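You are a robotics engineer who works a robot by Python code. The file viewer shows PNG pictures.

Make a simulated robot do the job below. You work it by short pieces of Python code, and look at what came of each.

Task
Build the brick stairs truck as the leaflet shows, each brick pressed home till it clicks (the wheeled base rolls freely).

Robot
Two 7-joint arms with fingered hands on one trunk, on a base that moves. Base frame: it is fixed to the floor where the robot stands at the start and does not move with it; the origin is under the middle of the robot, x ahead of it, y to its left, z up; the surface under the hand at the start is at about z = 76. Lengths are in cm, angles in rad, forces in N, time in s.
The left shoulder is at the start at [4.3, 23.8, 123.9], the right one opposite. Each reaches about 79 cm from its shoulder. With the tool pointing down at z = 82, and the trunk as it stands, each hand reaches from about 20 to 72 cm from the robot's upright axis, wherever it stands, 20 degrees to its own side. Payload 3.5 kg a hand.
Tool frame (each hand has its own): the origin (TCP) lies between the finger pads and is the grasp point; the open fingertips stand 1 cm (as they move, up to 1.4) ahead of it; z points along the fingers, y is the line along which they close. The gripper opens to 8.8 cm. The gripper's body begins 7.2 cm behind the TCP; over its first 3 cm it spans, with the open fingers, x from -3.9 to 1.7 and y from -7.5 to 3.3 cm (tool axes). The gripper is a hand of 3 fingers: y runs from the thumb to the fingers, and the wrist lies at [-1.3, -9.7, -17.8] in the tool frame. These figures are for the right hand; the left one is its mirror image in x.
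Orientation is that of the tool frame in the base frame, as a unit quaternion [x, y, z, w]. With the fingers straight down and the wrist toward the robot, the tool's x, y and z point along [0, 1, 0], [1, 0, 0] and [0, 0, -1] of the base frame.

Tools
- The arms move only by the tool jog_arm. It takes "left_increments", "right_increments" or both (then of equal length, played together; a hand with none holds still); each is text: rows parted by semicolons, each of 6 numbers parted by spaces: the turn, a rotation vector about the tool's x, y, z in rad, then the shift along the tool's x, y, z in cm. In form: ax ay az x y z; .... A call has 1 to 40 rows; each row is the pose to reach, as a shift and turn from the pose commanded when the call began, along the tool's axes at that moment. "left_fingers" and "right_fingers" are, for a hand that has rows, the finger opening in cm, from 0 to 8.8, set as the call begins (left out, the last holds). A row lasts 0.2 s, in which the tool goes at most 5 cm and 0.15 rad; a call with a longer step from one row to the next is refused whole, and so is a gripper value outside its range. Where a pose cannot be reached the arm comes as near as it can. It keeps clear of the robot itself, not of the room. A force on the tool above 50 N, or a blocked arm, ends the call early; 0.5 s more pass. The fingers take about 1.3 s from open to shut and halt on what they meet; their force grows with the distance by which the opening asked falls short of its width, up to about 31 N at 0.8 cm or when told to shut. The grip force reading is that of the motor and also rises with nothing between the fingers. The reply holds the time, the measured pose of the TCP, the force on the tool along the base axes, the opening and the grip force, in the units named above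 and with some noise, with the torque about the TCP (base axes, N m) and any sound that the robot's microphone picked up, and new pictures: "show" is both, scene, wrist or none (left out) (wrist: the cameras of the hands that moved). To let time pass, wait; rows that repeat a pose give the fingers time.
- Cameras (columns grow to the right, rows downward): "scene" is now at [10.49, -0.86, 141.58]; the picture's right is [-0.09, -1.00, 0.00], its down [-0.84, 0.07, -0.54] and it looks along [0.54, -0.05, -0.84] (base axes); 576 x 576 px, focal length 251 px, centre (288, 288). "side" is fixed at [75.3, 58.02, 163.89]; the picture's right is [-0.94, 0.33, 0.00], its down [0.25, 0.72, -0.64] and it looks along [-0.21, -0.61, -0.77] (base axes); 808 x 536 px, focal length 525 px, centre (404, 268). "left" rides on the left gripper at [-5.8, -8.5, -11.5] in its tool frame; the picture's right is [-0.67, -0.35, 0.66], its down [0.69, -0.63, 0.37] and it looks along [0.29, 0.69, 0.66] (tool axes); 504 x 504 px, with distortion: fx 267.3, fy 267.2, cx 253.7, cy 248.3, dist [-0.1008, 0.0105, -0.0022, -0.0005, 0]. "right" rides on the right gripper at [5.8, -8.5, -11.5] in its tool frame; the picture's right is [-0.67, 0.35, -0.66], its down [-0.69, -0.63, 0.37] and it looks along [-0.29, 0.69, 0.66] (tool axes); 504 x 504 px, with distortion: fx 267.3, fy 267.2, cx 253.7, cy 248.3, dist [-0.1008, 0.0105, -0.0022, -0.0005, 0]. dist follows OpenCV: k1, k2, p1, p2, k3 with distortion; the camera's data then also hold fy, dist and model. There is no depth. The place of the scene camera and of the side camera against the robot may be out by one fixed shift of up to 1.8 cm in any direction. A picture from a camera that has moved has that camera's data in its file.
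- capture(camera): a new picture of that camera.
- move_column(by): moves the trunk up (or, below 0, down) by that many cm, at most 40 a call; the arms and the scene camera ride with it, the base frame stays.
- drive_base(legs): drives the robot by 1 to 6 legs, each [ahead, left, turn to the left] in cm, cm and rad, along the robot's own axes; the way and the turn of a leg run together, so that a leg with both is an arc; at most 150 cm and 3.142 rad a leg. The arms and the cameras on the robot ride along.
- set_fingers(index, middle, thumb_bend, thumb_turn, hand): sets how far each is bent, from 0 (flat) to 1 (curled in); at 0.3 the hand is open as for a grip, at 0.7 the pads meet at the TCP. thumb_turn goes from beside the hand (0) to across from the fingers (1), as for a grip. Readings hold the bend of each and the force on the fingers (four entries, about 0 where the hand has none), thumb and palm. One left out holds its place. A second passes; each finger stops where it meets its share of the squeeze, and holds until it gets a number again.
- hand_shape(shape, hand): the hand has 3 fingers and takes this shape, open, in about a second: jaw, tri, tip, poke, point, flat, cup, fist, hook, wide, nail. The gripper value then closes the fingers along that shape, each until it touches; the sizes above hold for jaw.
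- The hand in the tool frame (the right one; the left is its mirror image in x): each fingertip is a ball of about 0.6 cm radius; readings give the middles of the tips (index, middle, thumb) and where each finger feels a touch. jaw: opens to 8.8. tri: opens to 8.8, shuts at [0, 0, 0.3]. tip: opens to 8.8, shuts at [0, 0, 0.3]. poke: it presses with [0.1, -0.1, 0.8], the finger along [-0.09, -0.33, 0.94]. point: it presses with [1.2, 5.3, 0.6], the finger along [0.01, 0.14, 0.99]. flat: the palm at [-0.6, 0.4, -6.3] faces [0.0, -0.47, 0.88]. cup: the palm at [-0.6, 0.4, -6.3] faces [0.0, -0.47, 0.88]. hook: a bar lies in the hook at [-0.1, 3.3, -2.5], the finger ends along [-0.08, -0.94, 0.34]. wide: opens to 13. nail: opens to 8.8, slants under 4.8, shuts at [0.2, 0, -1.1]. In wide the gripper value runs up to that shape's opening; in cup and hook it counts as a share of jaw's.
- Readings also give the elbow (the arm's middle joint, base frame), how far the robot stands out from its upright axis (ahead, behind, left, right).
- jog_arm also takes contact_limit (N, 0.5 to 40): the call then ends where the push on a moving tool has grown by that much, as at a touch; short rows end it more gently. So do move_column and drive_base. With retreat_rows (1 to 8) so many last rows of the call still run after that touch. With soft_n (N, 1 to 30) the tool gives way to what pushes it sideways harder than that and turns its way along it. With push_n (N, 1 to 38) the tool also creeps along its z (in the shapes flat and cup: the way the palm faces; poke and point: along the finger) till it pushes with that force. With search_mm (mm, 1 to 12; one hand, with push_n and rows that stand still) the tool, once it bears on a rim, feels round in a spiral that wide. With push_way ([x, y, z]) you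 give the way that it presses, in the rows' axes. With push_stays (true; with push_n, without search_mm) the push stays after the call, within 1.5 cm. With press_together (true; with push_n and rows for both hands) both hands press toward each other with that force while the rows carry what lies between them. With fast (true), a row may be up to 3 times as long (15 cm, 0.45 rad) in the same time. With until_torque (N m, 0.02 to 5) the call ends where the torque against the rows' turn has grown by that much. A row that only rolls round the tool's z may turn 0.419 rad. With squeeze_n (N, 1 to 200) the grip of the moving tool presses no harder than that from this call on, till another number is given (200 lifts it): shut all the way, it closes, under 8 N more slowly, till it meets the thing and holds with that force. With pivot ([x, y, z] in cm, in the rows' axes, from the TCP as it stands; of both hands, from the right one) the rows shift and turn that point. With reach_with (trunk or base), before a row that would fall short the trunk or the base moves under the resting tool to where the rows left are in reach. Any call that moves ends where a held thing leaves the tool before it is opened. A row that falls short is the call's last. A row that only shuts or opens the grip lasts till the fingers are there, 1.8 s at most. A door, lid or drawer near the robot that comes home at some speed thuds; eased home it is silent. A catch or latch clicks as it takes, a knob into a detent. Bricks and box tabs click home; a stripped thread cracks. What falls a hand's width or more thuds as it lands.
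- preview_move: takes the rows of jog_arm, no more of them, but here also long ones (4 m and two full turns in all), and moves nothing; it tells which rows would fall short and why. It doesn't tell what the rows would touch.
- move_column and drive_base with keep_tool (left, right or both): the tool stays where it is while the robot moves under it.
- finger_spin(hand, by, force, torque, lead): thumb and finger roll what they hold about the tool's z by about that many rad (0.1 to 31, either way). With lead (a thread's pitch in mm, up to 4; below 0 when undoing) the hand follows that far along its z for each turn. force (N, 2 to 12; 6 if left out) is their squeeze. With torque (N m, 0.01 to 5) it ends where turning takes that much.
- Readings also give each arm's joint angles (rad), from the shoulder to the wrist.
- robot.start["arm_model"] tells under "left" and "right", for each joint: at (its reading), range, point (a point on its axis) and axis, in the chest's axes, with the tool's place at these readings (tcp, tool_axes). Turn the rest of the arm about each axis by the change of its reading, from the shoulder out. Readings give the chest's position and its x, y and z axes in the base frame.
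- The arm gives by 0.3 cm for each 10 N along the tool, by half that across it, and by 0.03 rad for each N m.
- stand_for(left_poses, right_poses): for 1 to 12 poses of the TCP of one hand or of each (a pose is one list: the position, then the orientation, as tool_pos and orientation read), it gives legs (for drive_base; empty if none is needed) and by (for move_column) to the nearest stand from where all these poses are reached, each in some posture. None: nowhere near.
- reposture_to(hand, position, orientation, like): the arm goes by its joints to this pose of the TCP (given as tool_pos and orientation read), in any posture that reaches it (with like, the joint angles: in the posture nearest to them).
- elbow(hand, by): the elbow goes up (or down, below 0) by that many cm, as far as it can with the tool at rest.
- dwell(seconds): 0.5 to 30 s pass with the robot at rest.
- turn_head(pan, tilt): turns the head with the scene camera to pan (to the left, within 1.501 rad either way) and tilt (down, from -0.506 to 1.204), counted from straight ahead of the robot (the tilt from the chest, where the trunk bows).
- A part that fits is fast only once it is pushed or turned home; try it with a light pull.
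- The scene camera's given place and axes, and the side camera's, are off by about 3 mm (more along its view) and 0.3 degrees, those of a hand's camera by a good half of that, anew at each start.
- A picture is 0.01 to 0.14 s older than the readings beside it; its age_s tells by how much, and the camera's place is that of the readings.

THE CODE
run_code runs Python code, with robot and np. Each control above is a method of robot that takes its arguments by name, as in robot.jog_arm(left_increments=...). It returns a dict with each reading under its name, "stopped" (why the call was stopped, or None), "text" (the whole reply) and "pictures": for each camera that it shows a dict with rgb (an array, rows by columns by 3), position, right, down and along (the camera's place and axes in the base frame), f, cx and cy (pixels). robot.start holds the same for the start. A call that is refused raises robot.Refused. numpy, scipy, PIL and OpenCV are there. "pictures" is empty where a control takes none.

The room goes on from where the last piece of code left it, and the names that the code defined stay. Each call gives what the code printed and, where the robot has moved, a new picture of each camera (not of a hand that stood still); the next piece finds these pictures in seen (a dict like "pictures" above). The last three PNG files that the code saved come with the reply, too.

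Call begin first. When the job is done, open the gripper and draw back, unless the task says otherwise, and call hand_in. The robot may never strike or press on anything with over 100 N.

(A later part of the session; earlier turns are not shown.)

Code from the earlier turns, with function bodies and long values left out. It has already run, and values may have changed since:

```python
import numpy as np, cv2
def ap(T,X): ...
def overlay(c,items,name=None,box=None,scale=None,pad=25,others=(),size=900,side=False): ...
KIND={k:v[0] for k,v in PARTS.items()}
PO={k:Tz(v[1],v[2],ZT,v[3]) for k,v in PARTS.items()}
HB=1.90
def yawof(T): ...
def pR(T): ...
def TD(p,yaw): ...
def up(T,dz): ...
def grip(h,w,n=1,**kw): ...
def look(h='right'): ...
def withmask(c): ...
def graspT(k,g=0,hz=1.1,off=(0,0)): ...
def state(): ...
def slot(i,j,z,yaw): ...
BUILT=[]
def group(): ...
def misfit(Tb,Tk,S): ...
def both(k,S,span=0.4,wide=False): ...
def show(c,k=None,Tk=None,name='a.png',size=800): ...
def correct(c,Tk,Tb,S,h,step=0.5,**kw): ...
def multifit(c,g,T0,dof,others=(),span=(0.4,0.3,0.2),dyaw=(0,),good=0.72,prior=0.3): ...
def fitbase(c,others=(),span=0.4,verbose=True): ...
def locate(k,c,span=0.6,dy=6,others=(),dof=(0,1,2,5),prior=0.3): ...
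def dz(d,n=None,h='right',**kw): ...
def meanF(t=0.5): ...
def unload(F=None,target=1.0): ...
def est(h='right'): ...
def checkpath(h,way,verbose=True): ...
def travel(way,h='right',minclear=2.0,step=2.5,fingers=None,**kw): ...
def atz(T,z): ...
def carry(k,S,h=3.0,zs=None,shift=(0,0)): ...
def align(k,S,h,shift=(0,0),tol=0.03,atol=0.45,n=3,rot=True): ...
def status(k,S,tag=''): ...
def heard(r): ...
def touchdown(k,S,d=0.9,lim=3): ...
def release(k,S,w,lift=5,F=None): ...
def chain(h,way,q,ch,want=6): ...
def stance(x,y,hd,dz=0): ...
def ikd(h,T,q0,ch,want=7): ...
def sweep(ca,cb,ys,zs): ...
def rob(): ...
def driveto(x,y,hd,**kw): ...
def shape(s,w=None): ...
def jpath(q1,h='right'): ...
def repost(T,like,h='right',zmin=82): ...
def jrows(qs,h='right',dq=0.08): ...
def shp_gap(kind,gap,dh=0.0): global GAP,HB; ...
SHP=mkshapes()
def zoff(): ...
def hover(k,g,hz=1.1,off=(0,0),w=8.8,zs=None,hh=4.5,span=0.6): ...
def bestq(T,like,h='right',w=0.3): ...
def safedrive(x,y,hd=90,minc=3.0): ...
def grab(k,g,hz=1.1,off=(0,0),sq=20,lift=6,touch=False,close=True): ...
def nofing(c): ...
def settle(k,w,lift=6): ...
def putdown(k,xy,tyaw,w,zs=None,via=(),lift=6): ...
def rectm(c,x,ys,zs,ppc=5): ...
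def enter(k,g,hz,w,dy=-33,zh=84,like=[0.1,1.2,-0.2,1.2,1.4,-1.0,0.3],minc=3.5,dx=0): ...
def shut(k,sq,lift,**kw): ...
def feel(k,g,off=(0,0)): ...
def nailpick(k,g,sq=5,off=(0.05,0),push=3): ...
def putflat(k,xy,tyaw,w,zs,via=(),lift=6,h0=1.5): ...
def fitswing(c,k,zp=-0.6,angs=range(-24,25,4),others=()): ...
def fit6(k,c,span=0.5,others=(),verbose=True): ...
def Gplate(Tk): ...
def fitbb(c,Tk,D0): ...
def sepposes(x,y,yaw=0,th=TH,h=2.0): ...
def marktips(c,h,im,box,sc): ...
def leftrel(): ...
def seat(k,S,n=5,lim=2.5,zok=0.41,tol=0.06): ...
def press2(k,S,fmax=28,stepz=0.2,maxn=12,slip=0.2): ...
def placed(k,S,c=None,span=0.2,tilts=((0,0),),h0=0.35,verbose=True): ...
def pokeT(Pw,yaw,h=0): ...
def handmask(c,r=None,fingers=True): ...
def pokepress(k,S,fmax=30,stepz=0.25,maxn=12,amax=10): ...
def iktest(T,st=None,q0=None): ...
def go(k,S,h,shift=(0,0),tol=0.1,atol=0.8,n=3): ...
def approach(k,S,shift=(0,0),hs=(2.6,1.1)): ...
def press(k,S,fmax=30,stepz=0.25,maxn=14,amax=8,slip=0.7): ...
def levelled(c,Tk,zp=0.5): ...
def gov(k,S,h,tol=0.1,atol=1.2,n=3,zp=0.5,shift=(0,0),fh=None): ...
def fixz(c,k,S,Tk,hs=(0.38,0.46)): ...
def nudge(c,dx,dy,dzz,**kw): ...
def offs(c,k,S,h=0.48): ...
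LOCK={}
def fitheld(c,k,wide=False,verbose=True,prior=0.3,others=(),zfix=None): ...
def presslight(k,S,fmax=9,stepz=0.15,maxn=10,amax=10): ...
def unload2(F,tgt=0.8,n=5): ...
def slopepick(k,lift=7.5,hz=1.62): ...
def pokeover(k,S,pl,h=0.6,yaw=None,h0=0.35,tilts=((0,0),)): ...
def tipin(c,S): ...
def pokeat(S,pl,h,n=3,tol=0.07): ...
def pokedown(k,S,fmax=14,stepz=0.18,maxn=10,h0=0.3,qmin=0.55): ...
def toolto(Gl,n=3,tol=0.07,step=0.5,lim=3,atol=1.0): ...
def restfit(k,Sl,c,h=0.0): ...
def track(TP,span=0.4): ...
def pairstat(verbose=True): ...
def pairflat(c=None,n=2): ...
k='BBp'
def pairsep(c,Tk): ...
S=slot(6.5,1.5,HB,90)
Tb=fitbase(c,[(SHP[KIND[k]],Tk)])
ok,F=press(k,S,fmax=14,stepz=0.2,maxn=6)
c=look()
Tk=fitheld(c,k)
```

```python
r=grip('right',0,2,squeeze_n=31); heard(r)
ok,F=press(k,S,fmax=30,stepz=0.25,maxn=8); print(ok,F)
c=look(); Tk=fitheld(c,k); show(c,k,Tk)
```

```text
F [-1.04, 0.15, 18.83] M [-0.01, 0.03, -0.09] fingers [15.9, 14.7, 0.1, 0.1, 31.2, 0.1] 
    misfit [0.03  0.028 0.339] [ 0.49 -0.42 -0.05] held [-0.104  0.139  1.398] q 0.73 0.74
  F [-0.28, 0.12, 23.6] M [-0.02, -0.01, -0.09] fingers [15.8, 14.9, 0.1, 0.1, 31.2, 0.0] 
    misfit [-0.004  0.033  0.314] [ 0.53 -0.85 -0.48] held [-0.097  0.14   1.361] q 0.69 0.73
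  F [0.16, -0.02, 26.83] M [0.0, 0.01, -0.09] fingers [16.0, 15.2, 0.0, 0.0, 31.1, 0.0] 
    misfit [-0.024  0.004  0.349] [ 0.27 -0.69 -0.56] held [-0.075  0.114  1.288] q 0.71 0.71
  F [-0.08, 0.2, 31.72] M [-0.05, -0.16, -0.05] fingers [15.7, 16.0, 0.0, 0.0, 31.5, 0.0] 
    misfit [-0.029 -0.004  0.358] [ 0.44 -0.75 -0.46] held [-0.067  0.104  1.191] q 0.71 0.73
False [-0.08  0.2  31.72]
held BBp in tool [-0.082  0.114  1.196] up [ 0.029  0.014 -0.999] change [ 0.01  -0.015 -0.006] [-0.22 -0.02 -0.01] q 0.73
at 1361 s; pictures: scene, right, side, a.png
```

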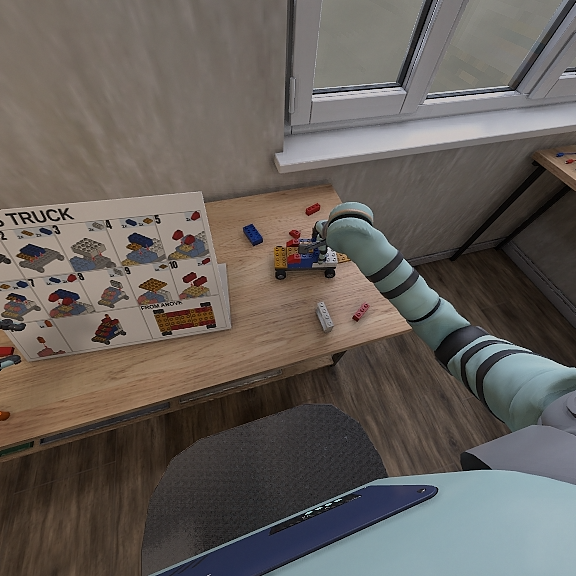

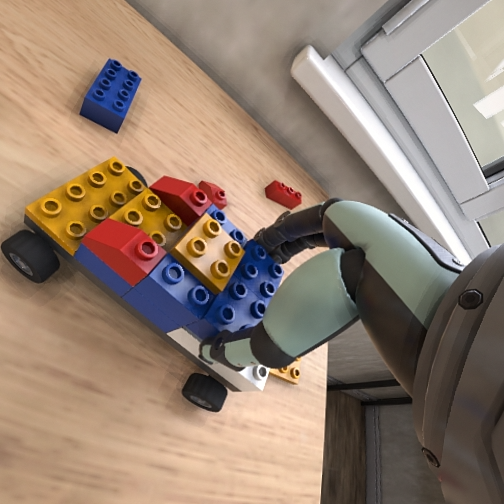

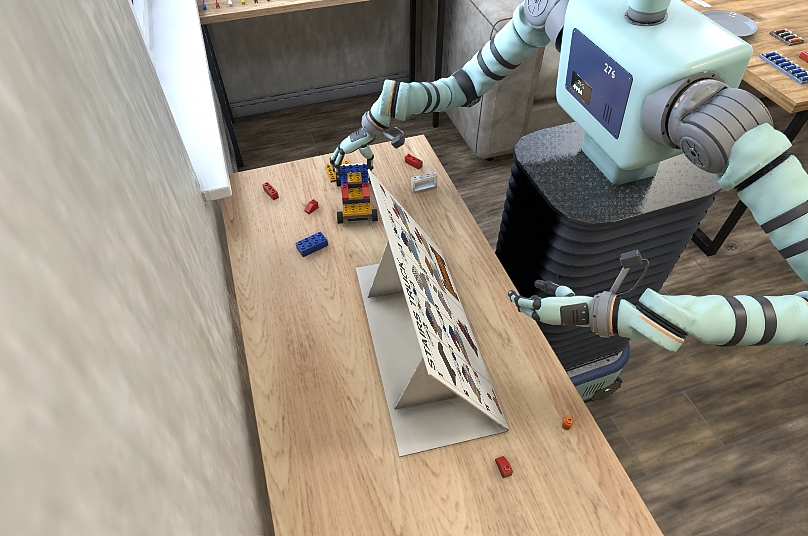

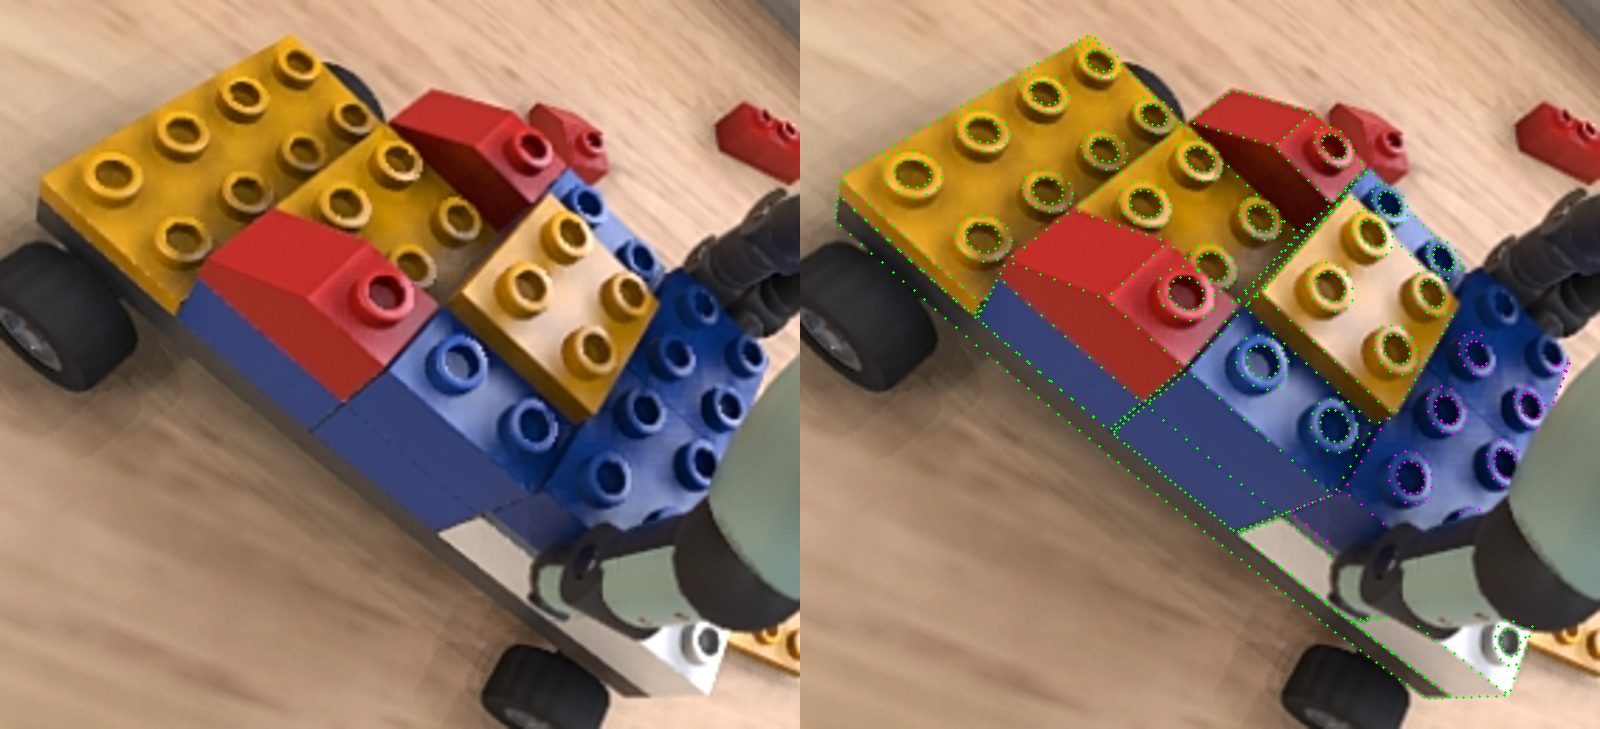

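```python
F=unload2(F,tgt=1.0,n=6)
r=grip('right',8.0,5); heard(r); F=meanF()
r=dz(-1,3); r=dz(-4,4)
S1_=slot(6.5,0.5,HB,90); S2_=slot(6.5,2.5,HB,90)
c=look(); fitbase(c,[(SHP['bpair'],PO['base']@up(S,0.35))])
placed('BBp',S,c)
overlay(c,[(SHP['bpair'],PO['BBp'])],'a.png',pad=40,size=700,side=True)
```

```text
F [-0.99, 0.34, 10.65] M [-0.09, -0.15, -0.04] fingers [14.6, 14.9, 0.1, 0.0, 30.6, 0.1] 
  F [0.91, -0.49, 2.52] M [-0.07, -0.18, -0.08] fingers [15.7, 15.2, 0.0, 0.0, 29.9, 0.0] 
  F [1.54, -0.41, 0.66] M [-0.04, -0.14, 0.0] fingers [15.7, 15.4, 0.0, 0.0, 29.8, 0.0] 
  F [-0.01, -0.45, -0.12] M [-0.02, -0.02, -0.01] fingers [0.1, 0.0, 0.0, 0.0, 0.1, 0.0] 
base p=[ 56.432 -34.806  78.983] yaw=-103.43 pitch=0.00 roll=0.00 q 0.75 moved [ 0.108 -0.159  0.032]
  placed BBp [-0.017  0.007  0.347] [-0.2  -0.62 -0.05] q 0.82 0.76
at 1373 s; pictures: scene, right, side, a.png
```

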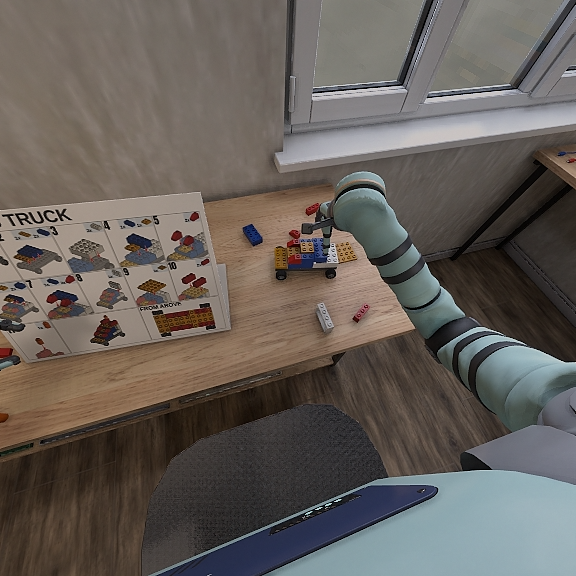

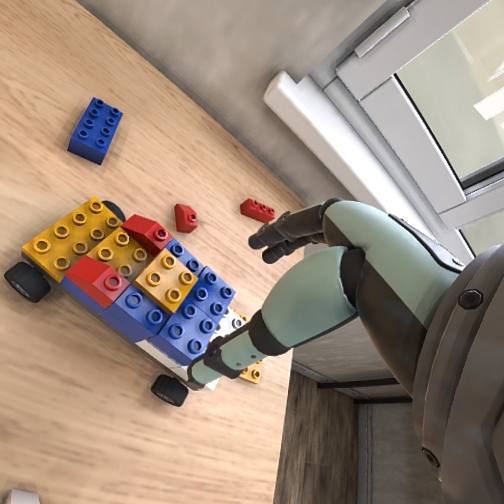

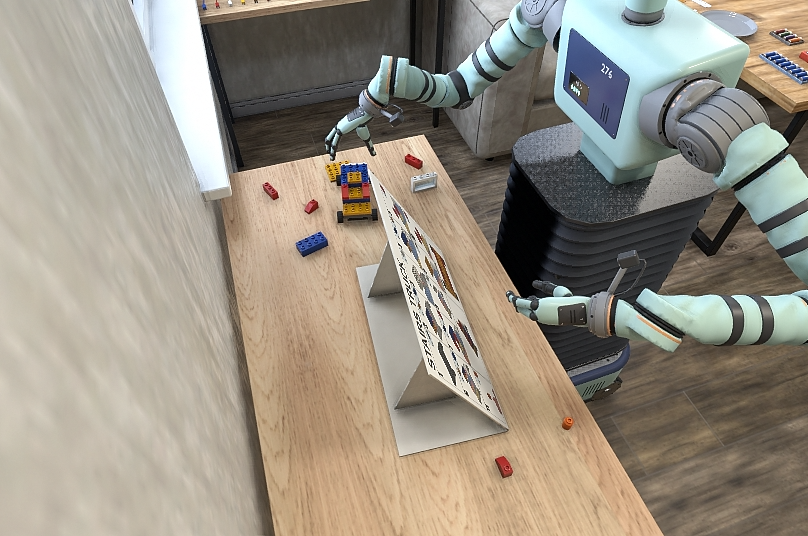

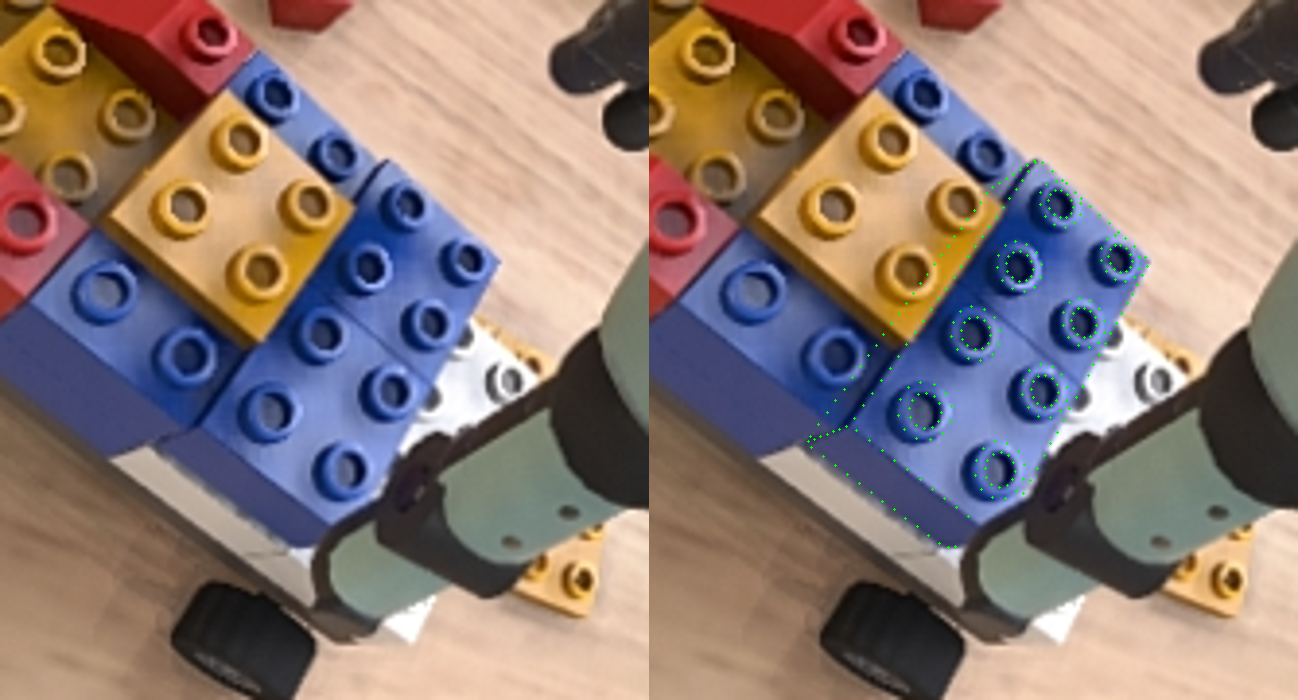

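```python
dz(-2,2)
shape('poke')
k='BB2'; S=slot(6.5,0.5,HB,0)
def pokego(S,pl,h=0.9,tyaw=None):
    tyaw=yawof(PO['base'])+90 if tyaw is None else tyaw
    Pw=ap(PO['base']@S,np.array([pl]))[0]
    T=pokeT(Pw,tyaw,3.0); r=travel([atz(T,max(est()[2,3],T[2,3])),T],contact_limit=4); assert not r['stopped']
    pokeat(S,pl,h)
BUILT.append(('BB1',up(slot(6.5,2.5,HB,0),0.35)))
pokego(S,(0,0,HB+0.35))
c=look(); show(c)
```

```text
path: leaflet 15.1 wall 30.2 table 13.0 ikerr 0.00 q [ 0.48  0.47 -0.2   2.04  0.9  -2.11  1.39]
travel -> [53.76, -37.68, 87.01] F [-0.5, -0.6, -0.3] q [ 0.48  0.48 -0.22  2.06  0.92 -2.13  1.42] clear [15.2, 18.0, 30.4, 13.2] 
   tip [-0.034 -0.065  5.236] q 0.71
   tip [-0.05   0.073  3.104] q 0.71
   tip [-0.062 -0.065  3.177] q 0.71
at 1380 s; pictures: scene, right, side, a.png
```

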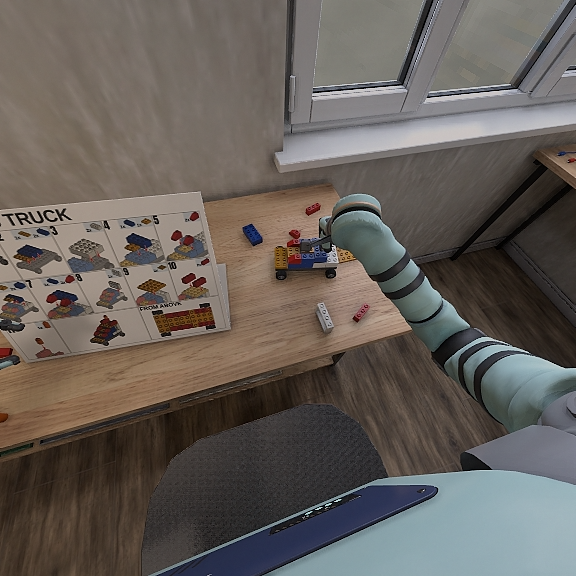

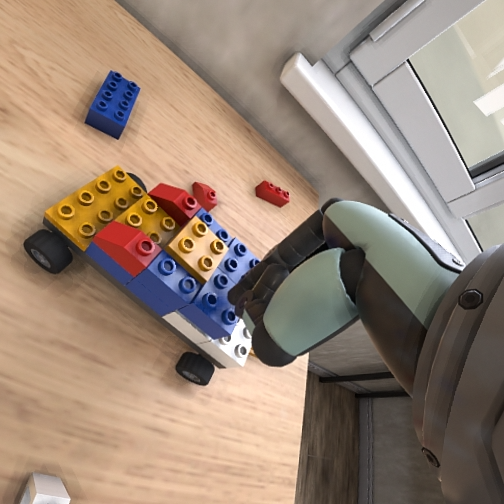

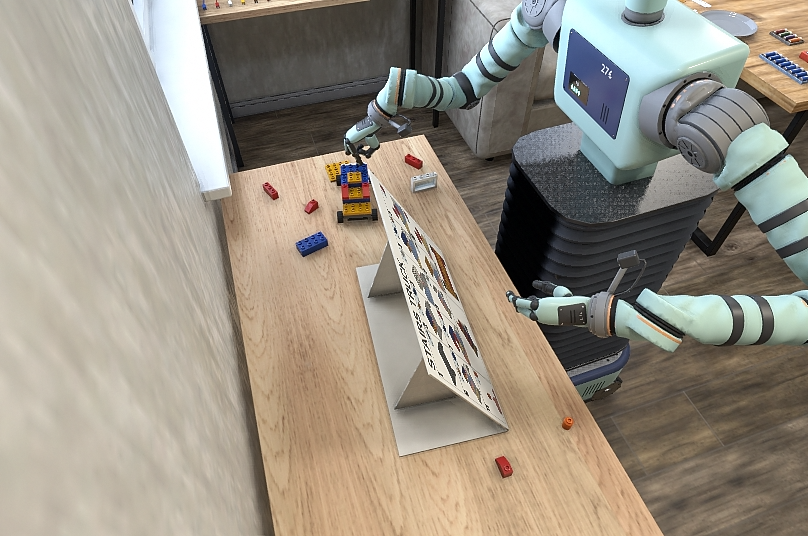

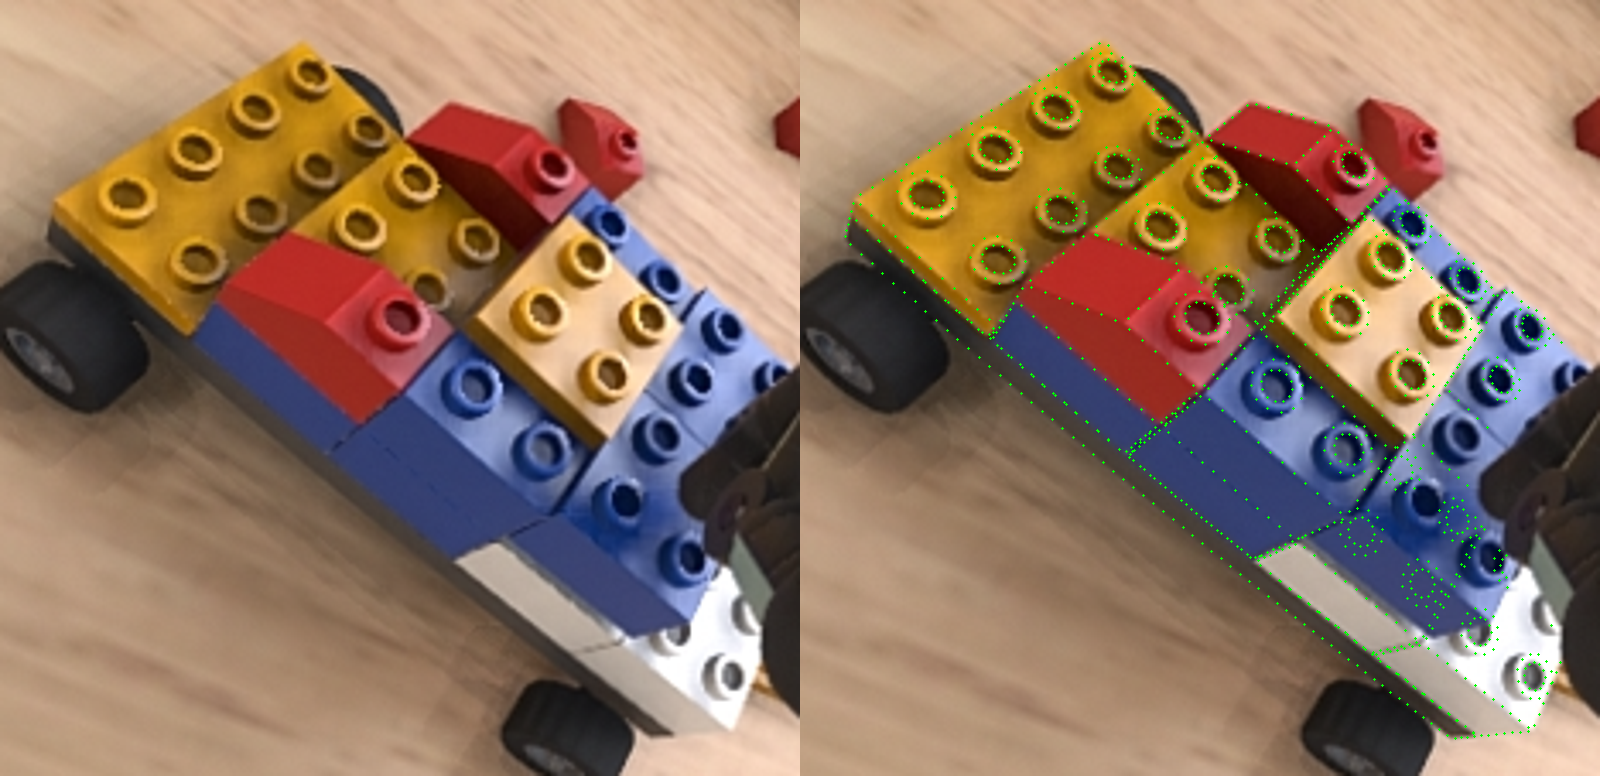

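```python
ok,F=pokedown(k,S,fmax=20,h0=0.3,stepz=0.2)
print(ok,F)
c=look(); show(c,k,PO[k])
```

```text
>> ["stopped in row 10 (right hand): the force on the tool changed by as much as was asked; the commanded pose now lies on the row's line, as far along as the tool got"]
  F [0.02, 0.13, 0.98] M [-0.01, -0.01, 0.0] fingers [0.9, 0.0, 0.1, 0.0, 0.0, 0.1] 
  F [0.53, -0.49, 3.01] M [0.02, -0.09, 0.03] fingers [3.5, 0.1, 0.0, 0.0, 0.1, 0.0] 
  placed BB2 [0.002 0.001 0.339] [ 0.36 -1.23  0.09] q 0.90 0.77
     tip [-0.047 -0.044  2.371] [[0.4, 0.26, 0.91], None, None]
  F [-0.24, -0.04, 6.84] M [0.05, -0.04, 0.01] fingers [6.8, 0.0, 0.0, 0.0, 0.0, 0.0] 
  placed BB2 [0.009 0.015 0.291] [-0.78 -1.71  0.  ] q 0.85 0.75
     tip [-0.073 -0.063  2.316] [[0.39, 0.3, 0.78], None, None]
  F [0.09, 0.09, 9.25] M [0.06, -0.03, -0.01] fingers [9.1, 0.0, 0.0, 0.0, 0.1, 0.0] 
  placed BB2 [0.008 0.012 0.119] [-5.16 -0.79 -0.1 ] q 0.89 0.74
     tip [-0.079  0.013  2.218] [[0.39, 0.36, 0.91], None, None]
  F [0.54, -0.14, 10.07] M [0.03, -0.02, 0.01] fingers [9.6, 0.1, 0.0, 0.0, 0.0, 0.0] 
  placed BB2 [-0.018 -0.022  0.088] [ 0.4  -2.39 -0.67] q 0.78 0.75
     tip [-0.073  0.033  2.066] [[0.42, 0.27, 0.86], None, None]
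  >> ['heard: click']
  F [0.0, -0.26, 13.96] M [0.09, -0.1, 0.02] fingers [14.7, 0.0, 0.1, 0.0, 0.0, 0.0] 
  placed BB2 [ 0.043  0.069 -0.05 ] [ 0.73 -1.08  0.02] q 0.87 0.74
     tip [-0.043  0.016  2.045] [[0.48, 0.32, 0.85], None, None]
True [ 0.   -0.26 13.96]
at 1392 s; pictures: scene, right, side, a.png
```

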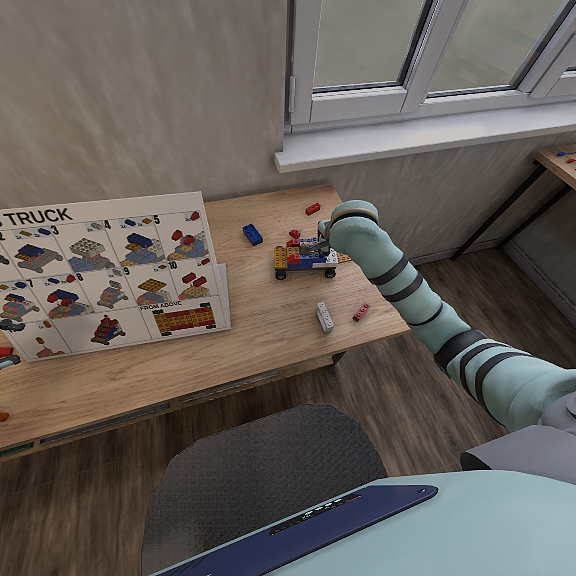

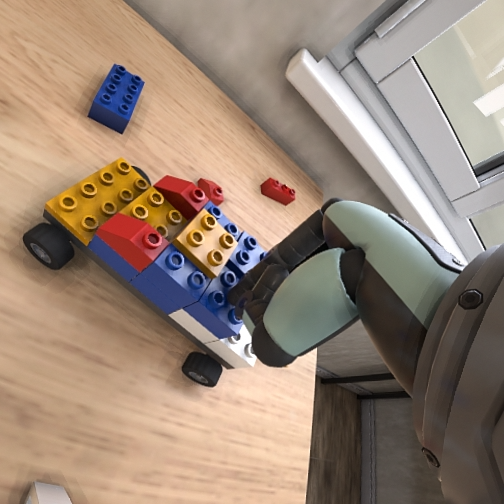

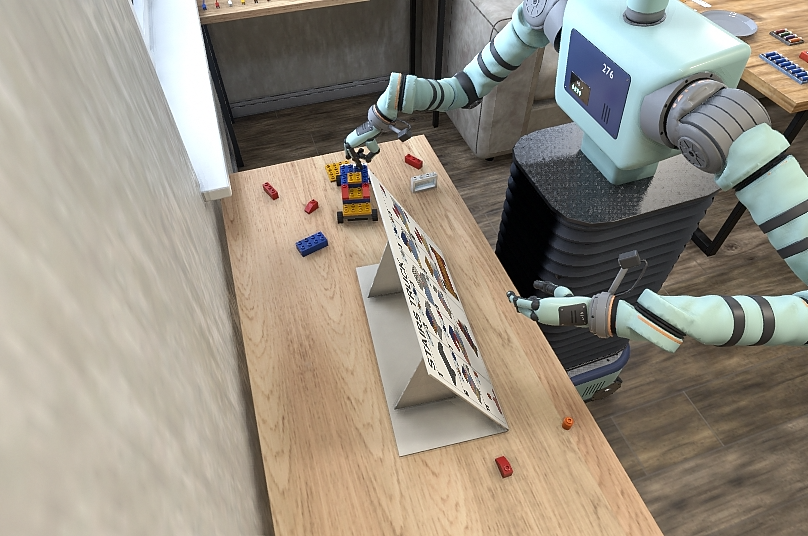

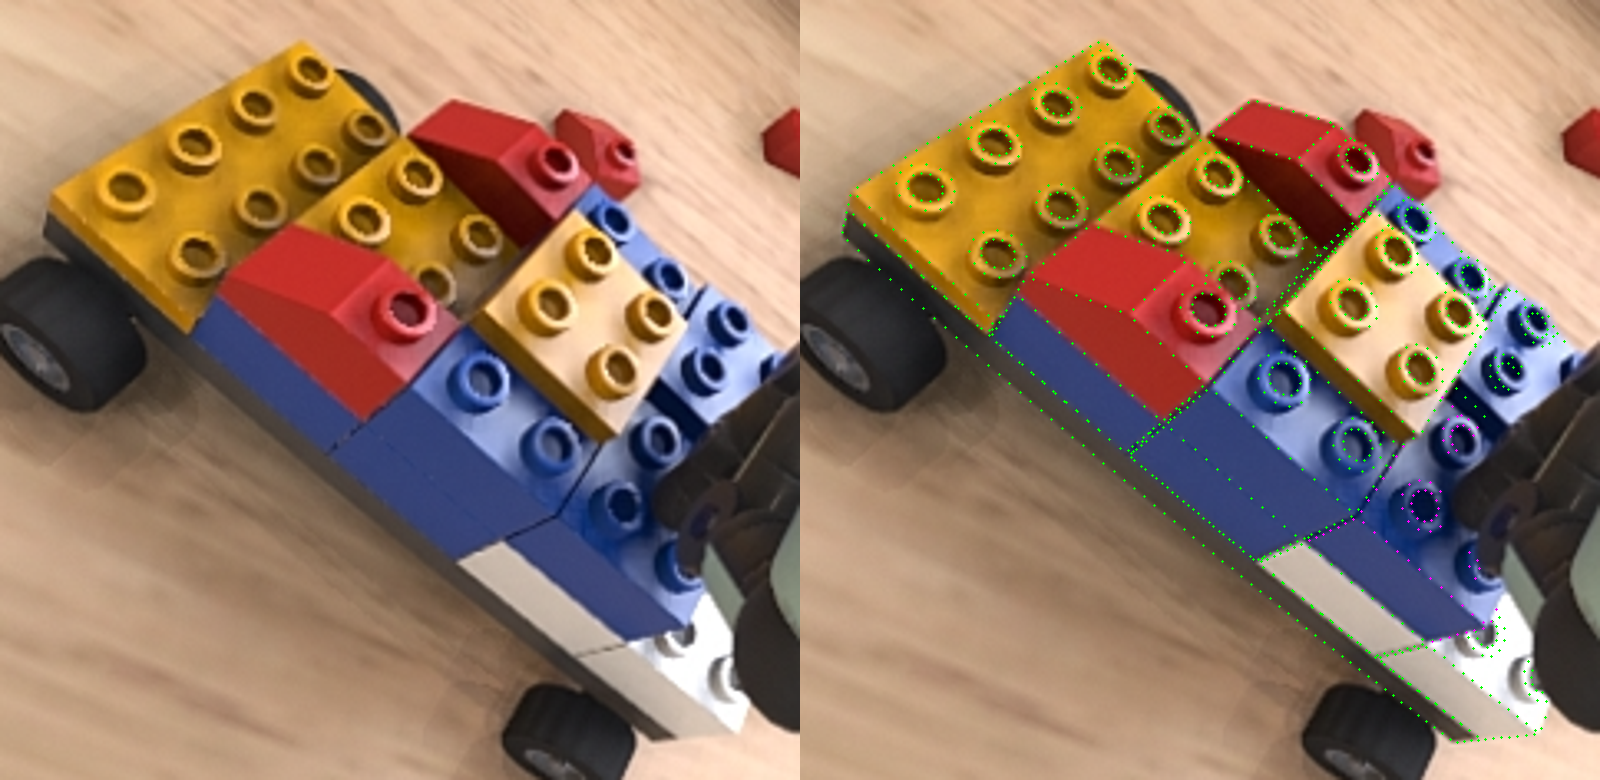

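```python
F=unload2(F); r=dz(-1.0,4); r=dz(-2,2)
BUILT.pop(); BUILT.append((k,S)); PO[k]=PO['base']@S
k='BB1'; S=slot(6.5,2.5,HB,0)
pokego(S,(0,0,HB+0.35))
ok,F=pokedown(k,S,fmax=20,h0=0.3,stepz=0.2)
print(ok,F)
c=look(); show(c,k,PO[k])
```

```text
F [-1.63, 0.05, 4.09] M [0.02, 0.02, 0.0] fingers [4.6, 0.1, 0.1, 0.0, 0.0, 0.0] 
  F [-0.56, 0.39, 2.19] M [-0.02, -0.02, 0.01] fingers [2.5, 0.0, 0.0, 0.1, 0.0, 0.0] 
  F [0.11, -0.35, 0.81] M [0.05, 0.01, -0.02] fingers [1.5, 0.0, 0.0, 0.0, 0.1, 0.0] 
  F [0.32, -0.06, 0.27] M [-0.01, 0.05, -0.01] fingers [0.5, 0.1, 0.0, 0.1, 0.0, 0.0] 
path: leaflet 14.7 wall 27.0 table 12.1 ikerr 0.00 q [ 0.56  0.48 -0.2   1.92  0.89 -2.04  1.33]
travel -> [56.97, -38.33, 87.05] F [-0.5, -0.4, 0.2] q [ 0.55  0.49 -0.21  1.93  0.89 -2.04  1.35] clear [14.8, 18.0, 27.2, 12.1] 
   tip [-0.155  0.019  5.282] q 0.70
   tip [-0.078 -0.131  3.094] q 0.69
   tip [-0.05   0.046  3.159] q 0.69
  >> ["stopped in row 11 (right hand): the force on the tool changed by as much as was asked; the commanded pose now lies on the row's line, as far along as the tool got"]
  F [-0.24, -0.5, 0.91] M [-0.03, -0.03, -0.01] fingers [0.5, 0.1, 0.0, 0.1, 0.0, 0.0] 
  F [-0.29, 0.14, 3.27] M [-0.02, -0.01, -0.02] fingers [3.4, 0.0, 0.0, 0.0, 0.0, 0.0] 
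  placed BB1 [-0.014 -0.003  0.391] [-0.33 -1.66  0.06] q 0.88 0.70
     tip [-0.069  0.023  2.428] [[0.33, 0.43, 0.92], None, None]
  F [0.71, -0.27, 7.37] M [0.01, -0.04, -0.03] fingers [7.3, 0.0, 0.0, 0.0, 0.1, 0.0] 
  placed BB1 [-0.002 -0.001  0.325] [-0.6  -1.8  -0.27] q 0.89 0.72
     tip [-0.073  0.029  2.384] [[0.33, 0.34, 0.89], None, None]
  F [3.1, -1.12, 7.55] M [0.0, -0.04, 0.02] fingers [8.2, 0.1, 0.1, 0.0, 0.0, 0.1] 
  placed BB1 [0.048 0.052 0.133] [-3.67 -2.38 -0.48] q 0.86 0.72
     tip [-0.079  0.039  2.167] [[0.4, 0.28, 0.82], None, None]
  F [0.96, -0.28, 10.01] M [0.02, -0.04, -0.03] fingers [9.8, 0.1, 0.1, 0.0, 0.1, 0.0] 
  placed BB1 [ 0.114  0.127 -0.071] [ 1.09 -3.14 -0.87] q 0.83 0.71
     tip [-0.067 -0.031  2.014] [[0.41, 0.24, 0.78], None, None]
  >> ['heard: click']
  F [0.22, 0.21, 14.58] M [0.07, -0.06, 0.02] fingers [14.7, 0.1, 0.1, 0.1, 0.0, 0.0] 
  placed BB1 [ 0.096  0.211 -0.194] [ 1.55 -1.08 -0.27] q 0.82 0.72
     tip [-0.019 -0.043  1.992] [[0.44, 0.2, 0.78], None, None]
True [ 0.22  0.21 14.58]
at 1416 s; pictures: scene, right, side, a.png
```

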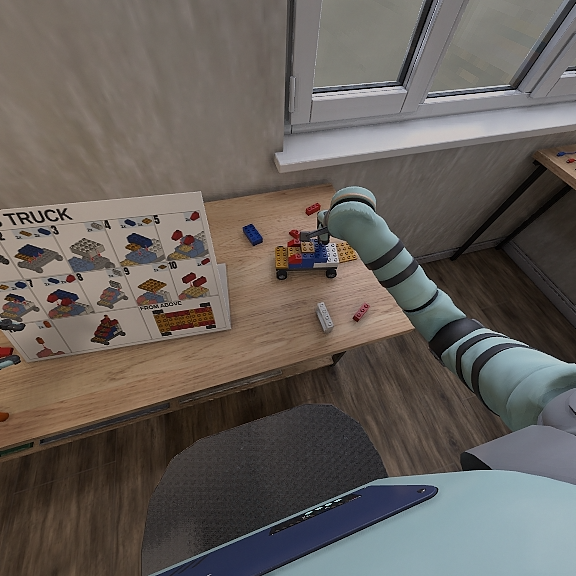

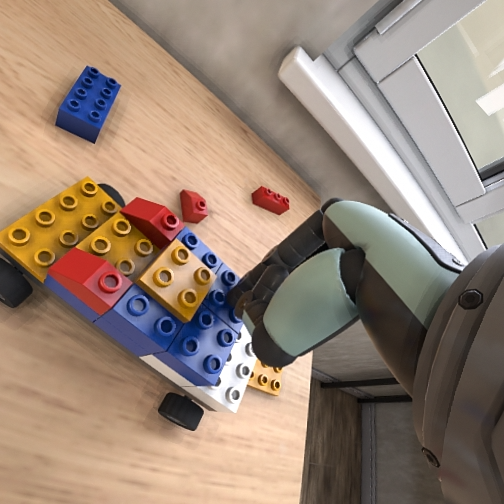

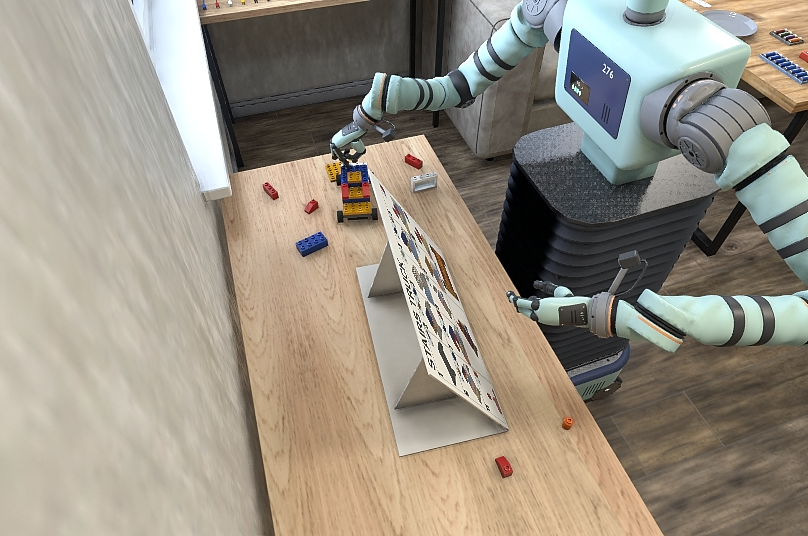

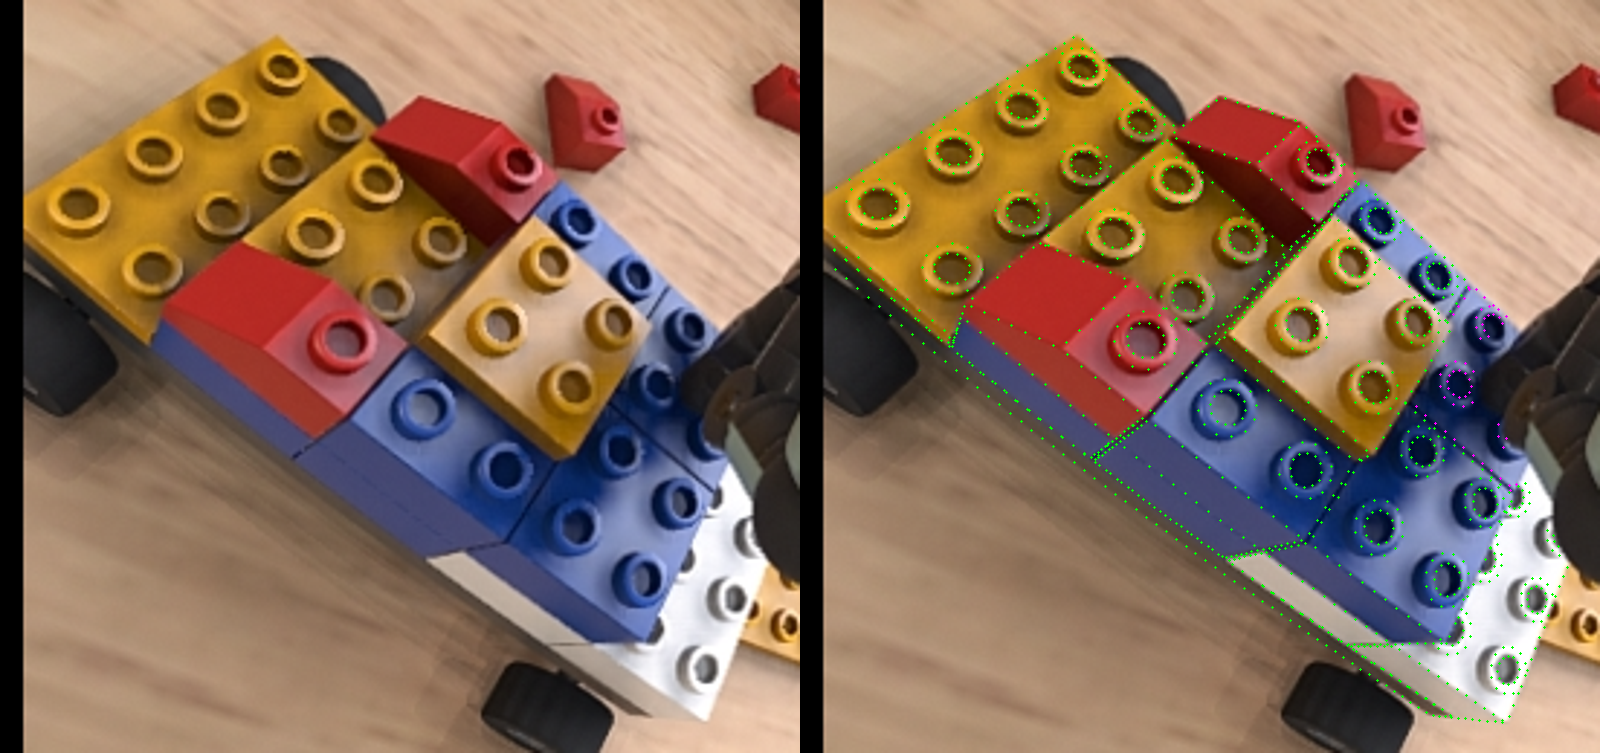

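```python
F=unload2(F); r=dz(-1.0,4); r=dz(-5,4)
BUILT.append((k,S)); PO[k]=PO['base']@S
c=look(); fitbase(c); 
for kk in ['S2','B1','R1']: locate(kk,c)
overlay(c,[(s_,PO['base']@T_) for s_,T_ in group()],'a.png',pad=30,size=700,side=True)
shape('tip',3.6)
k='S2'
c=hover(k,90,hz=1.62,off=(-0.25,0),w=3.6,zs=91)
```

```text
F [-3.43, 0.34, 5.77] M [0.01, -0.03, -0.02] fingers [6.9, 0.1, 0.0, 0.1, 0.1, 0.1] 
  F [-1.73, 0.32, 2.02] M [0.04, 0.01, 0.07] fingers [4.3, 0.1, 0.0, 0.1, 0.0, 0.0] 
  F [-0.64, 0.85, 0.35] M [0.0, 0.04, 0.05] fingers [2.6, 0.0, 0.0, 0.1, 0.0, 0.0] 
base p=[ 56.315 -35.273  78.944] yaw=-103.42 pitch=0.00 roll=0.00 q 0.76 moved [-0.07  -0.433 -0.104]
S2 p=[ 67.359 -35.577  75.715] yaw=-150.59 pitch=0.00 roll=0.00 q 0.78 moved [-0.017 -0.099 -0.132] 0.72
B1 p=[ 69.817 -23.704  75.751] yaw=14.76 pitch=0.00 roll=0.00 q 0.92 moved [-0.046 -0.146 -0.097] -0.04
R1 p=[ 75.583 -44.298  75.605] yaw=109.76 pitch=0.00 roll=0.00 q 0.81 moved [ 0.225 -0.272 -0.242] -0.18
path: leaflet 8.1 wall 19.0 table 10.0 ikerr 0.00 q [ 0.95  0.01  0.06  1.06  0.09 -1.96  1.83]
travel -> [67.32, -35.81, 82.45] F [-0.3, -0.2, 0.1] q [ 0.97  0.21 -0.27  1.08  0.5  -2.1   2.08] clear [8.0, 11.0, 18.7, 14.9] 
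S2 p=[ 67.177 -35.514  75.847] yaw=-151.09 pitch=0.00 roll=0.00 q 0.82 moved [-0.182  0.063  0.   ] -0.50
at 1428 s; pictures: scene, right, side, a.png, h.png
```

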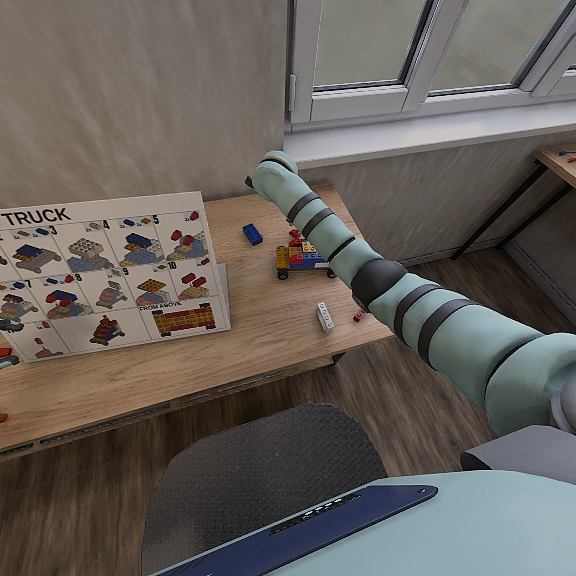

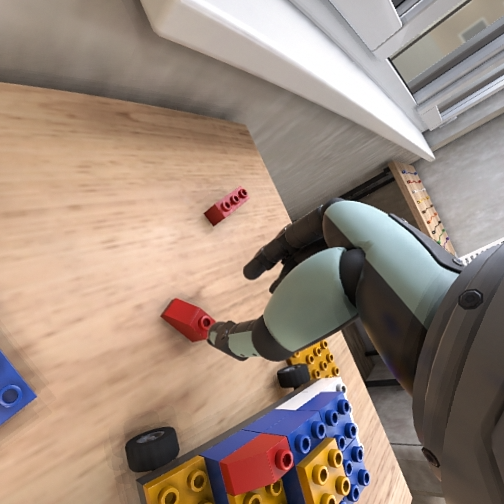

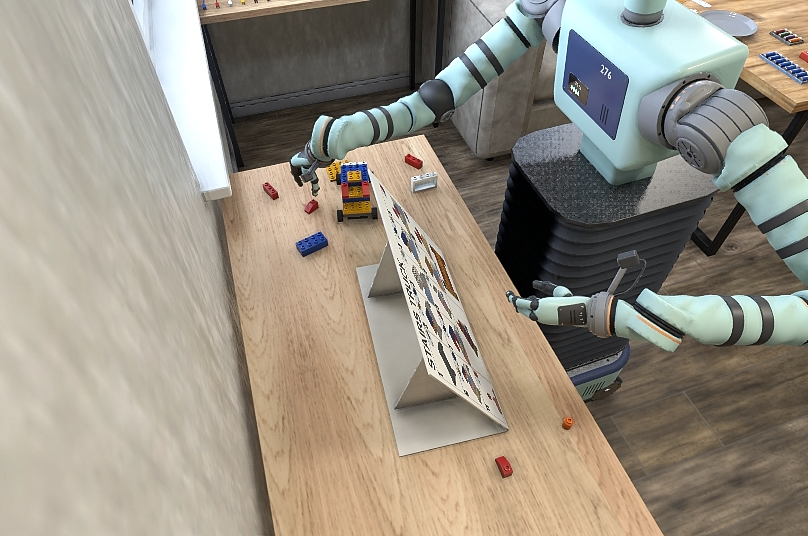

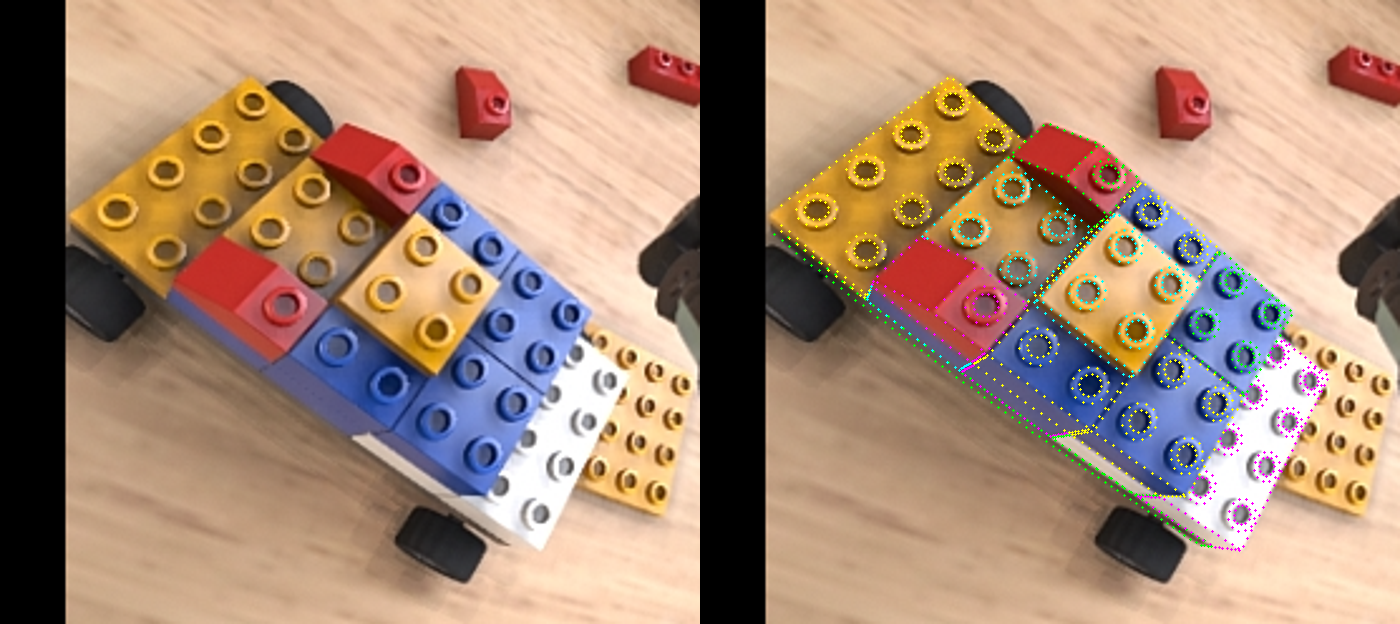

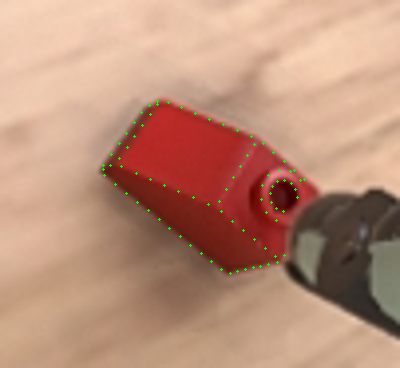

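```python
slopepick(k,lift=10)
LOCK[k]=(0,1,4,5)
S=slot(4.5,3,2*HB,0)
carry(k,S,2.0,zs=88.5,shift=(0,0.35))
c=look(); Tk=fitheld(c,k); show(c,k,Tk)
```

```text
S2 p=[ 67.174 -35.515  75.847] yaw=-151.18 pitch=0.00 roll=0.00 q 0.79 moved [-0.003 -0.001  0.   ] -0.09
S2 p=[ 67.205 -35.524  75.847] yaw=-150.91 pitch=0.00 roll=0.00 q 0.85 moved [ 0.031 -0.009  0.   ] 0.27
S2 p=[ 67.288 -35.389  75.847] yaw=-151.41 pitch=0.00 roll=0.00 q 0.85 moved [0.083 0.135 0.   ] -0.50
S2 p=[ 67.256 -35.446  75.847] yaw=-151.57 pitch=0.00 roll=0.00 q 0.88 moved [-0.032 -0.057  0.   ] -0.17
z samples [77.7  77.75 77.72 77.8  77.78 77.79] tcp above table 1.91 off (array([ 0.009, -0.048,  0.061]), array([-0.501, -0.227, -0.371]))
grip 0 0.88 [11.3, 0.0, 0.0, 0.1, 11.4, 0.0] [[0.02, 0.45, 0.37], None, [0.08, -1.07, 0.17]] [0.33, -0.04, -0.14] [[0.04, 0.88, 0.4], [-0.75, -0.28, -4.67], [0.0, -1.41, 0.19]]
S2 p=[ 67.09  -35.192  75.847] yaw=-148.49 pitch=0.00 roll=0.00 q 0.80 moved [-0.166  0.254  0.   ] 3.08
  in tool [ 0.216 -0.242  1.911]
held S2 in tool [ 0.222 -0.251  1.912] up [ 0.015 -0.01  -1.   ] x [-0.999  0.047 -0.016] q 0.84
touch [[0.09, 0.46, 0.41], None, [0.09, -1.02, 0.15]] 0.88
held S2 in tool [ 0.015 -0.219  1.908] up [ 0.169 -0.018 -0.985] x [-0.984  0.045 -0.17 ] q 0.48
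path: leaflet 8.5 wall 19.0 table 9.3 ikerr 0.00 q [ 0.55  0.29 -0.04  1.83  0.78 -1.92  1.2 ]
travel -> [59.02, -36.38, 86.66] F [-0.3, -0.8, 0.9] q [ 0.57  0.48 -0.2   1.86  0.9  -1.88  1.39] clear [14.1, 18.0, 25.3, 12.4] 
held S2 in tool [ 0.326 -0.298  1.963] up [ 0.068 -0.01  -0.998] x [-0.993  0.096 -0.069] q 0.32
base p=[ 56.268 -35.017  78.976] yaw=-103.46 pitch=0.00 roll=0.00 q 0.73 moved [-0.047  0.256  0.032]
  misfit [-0.164  0.334  1.948] [0.13 5.95 2.55]
held S2 in tool [ 0.058 -0.291  1.944] up [ 0.061 -0.009 -0.998] x [-0.989  0.133 -0.062] q 0.33
at 1441 s; pictures: scene, right, side, h.png, a.png
```

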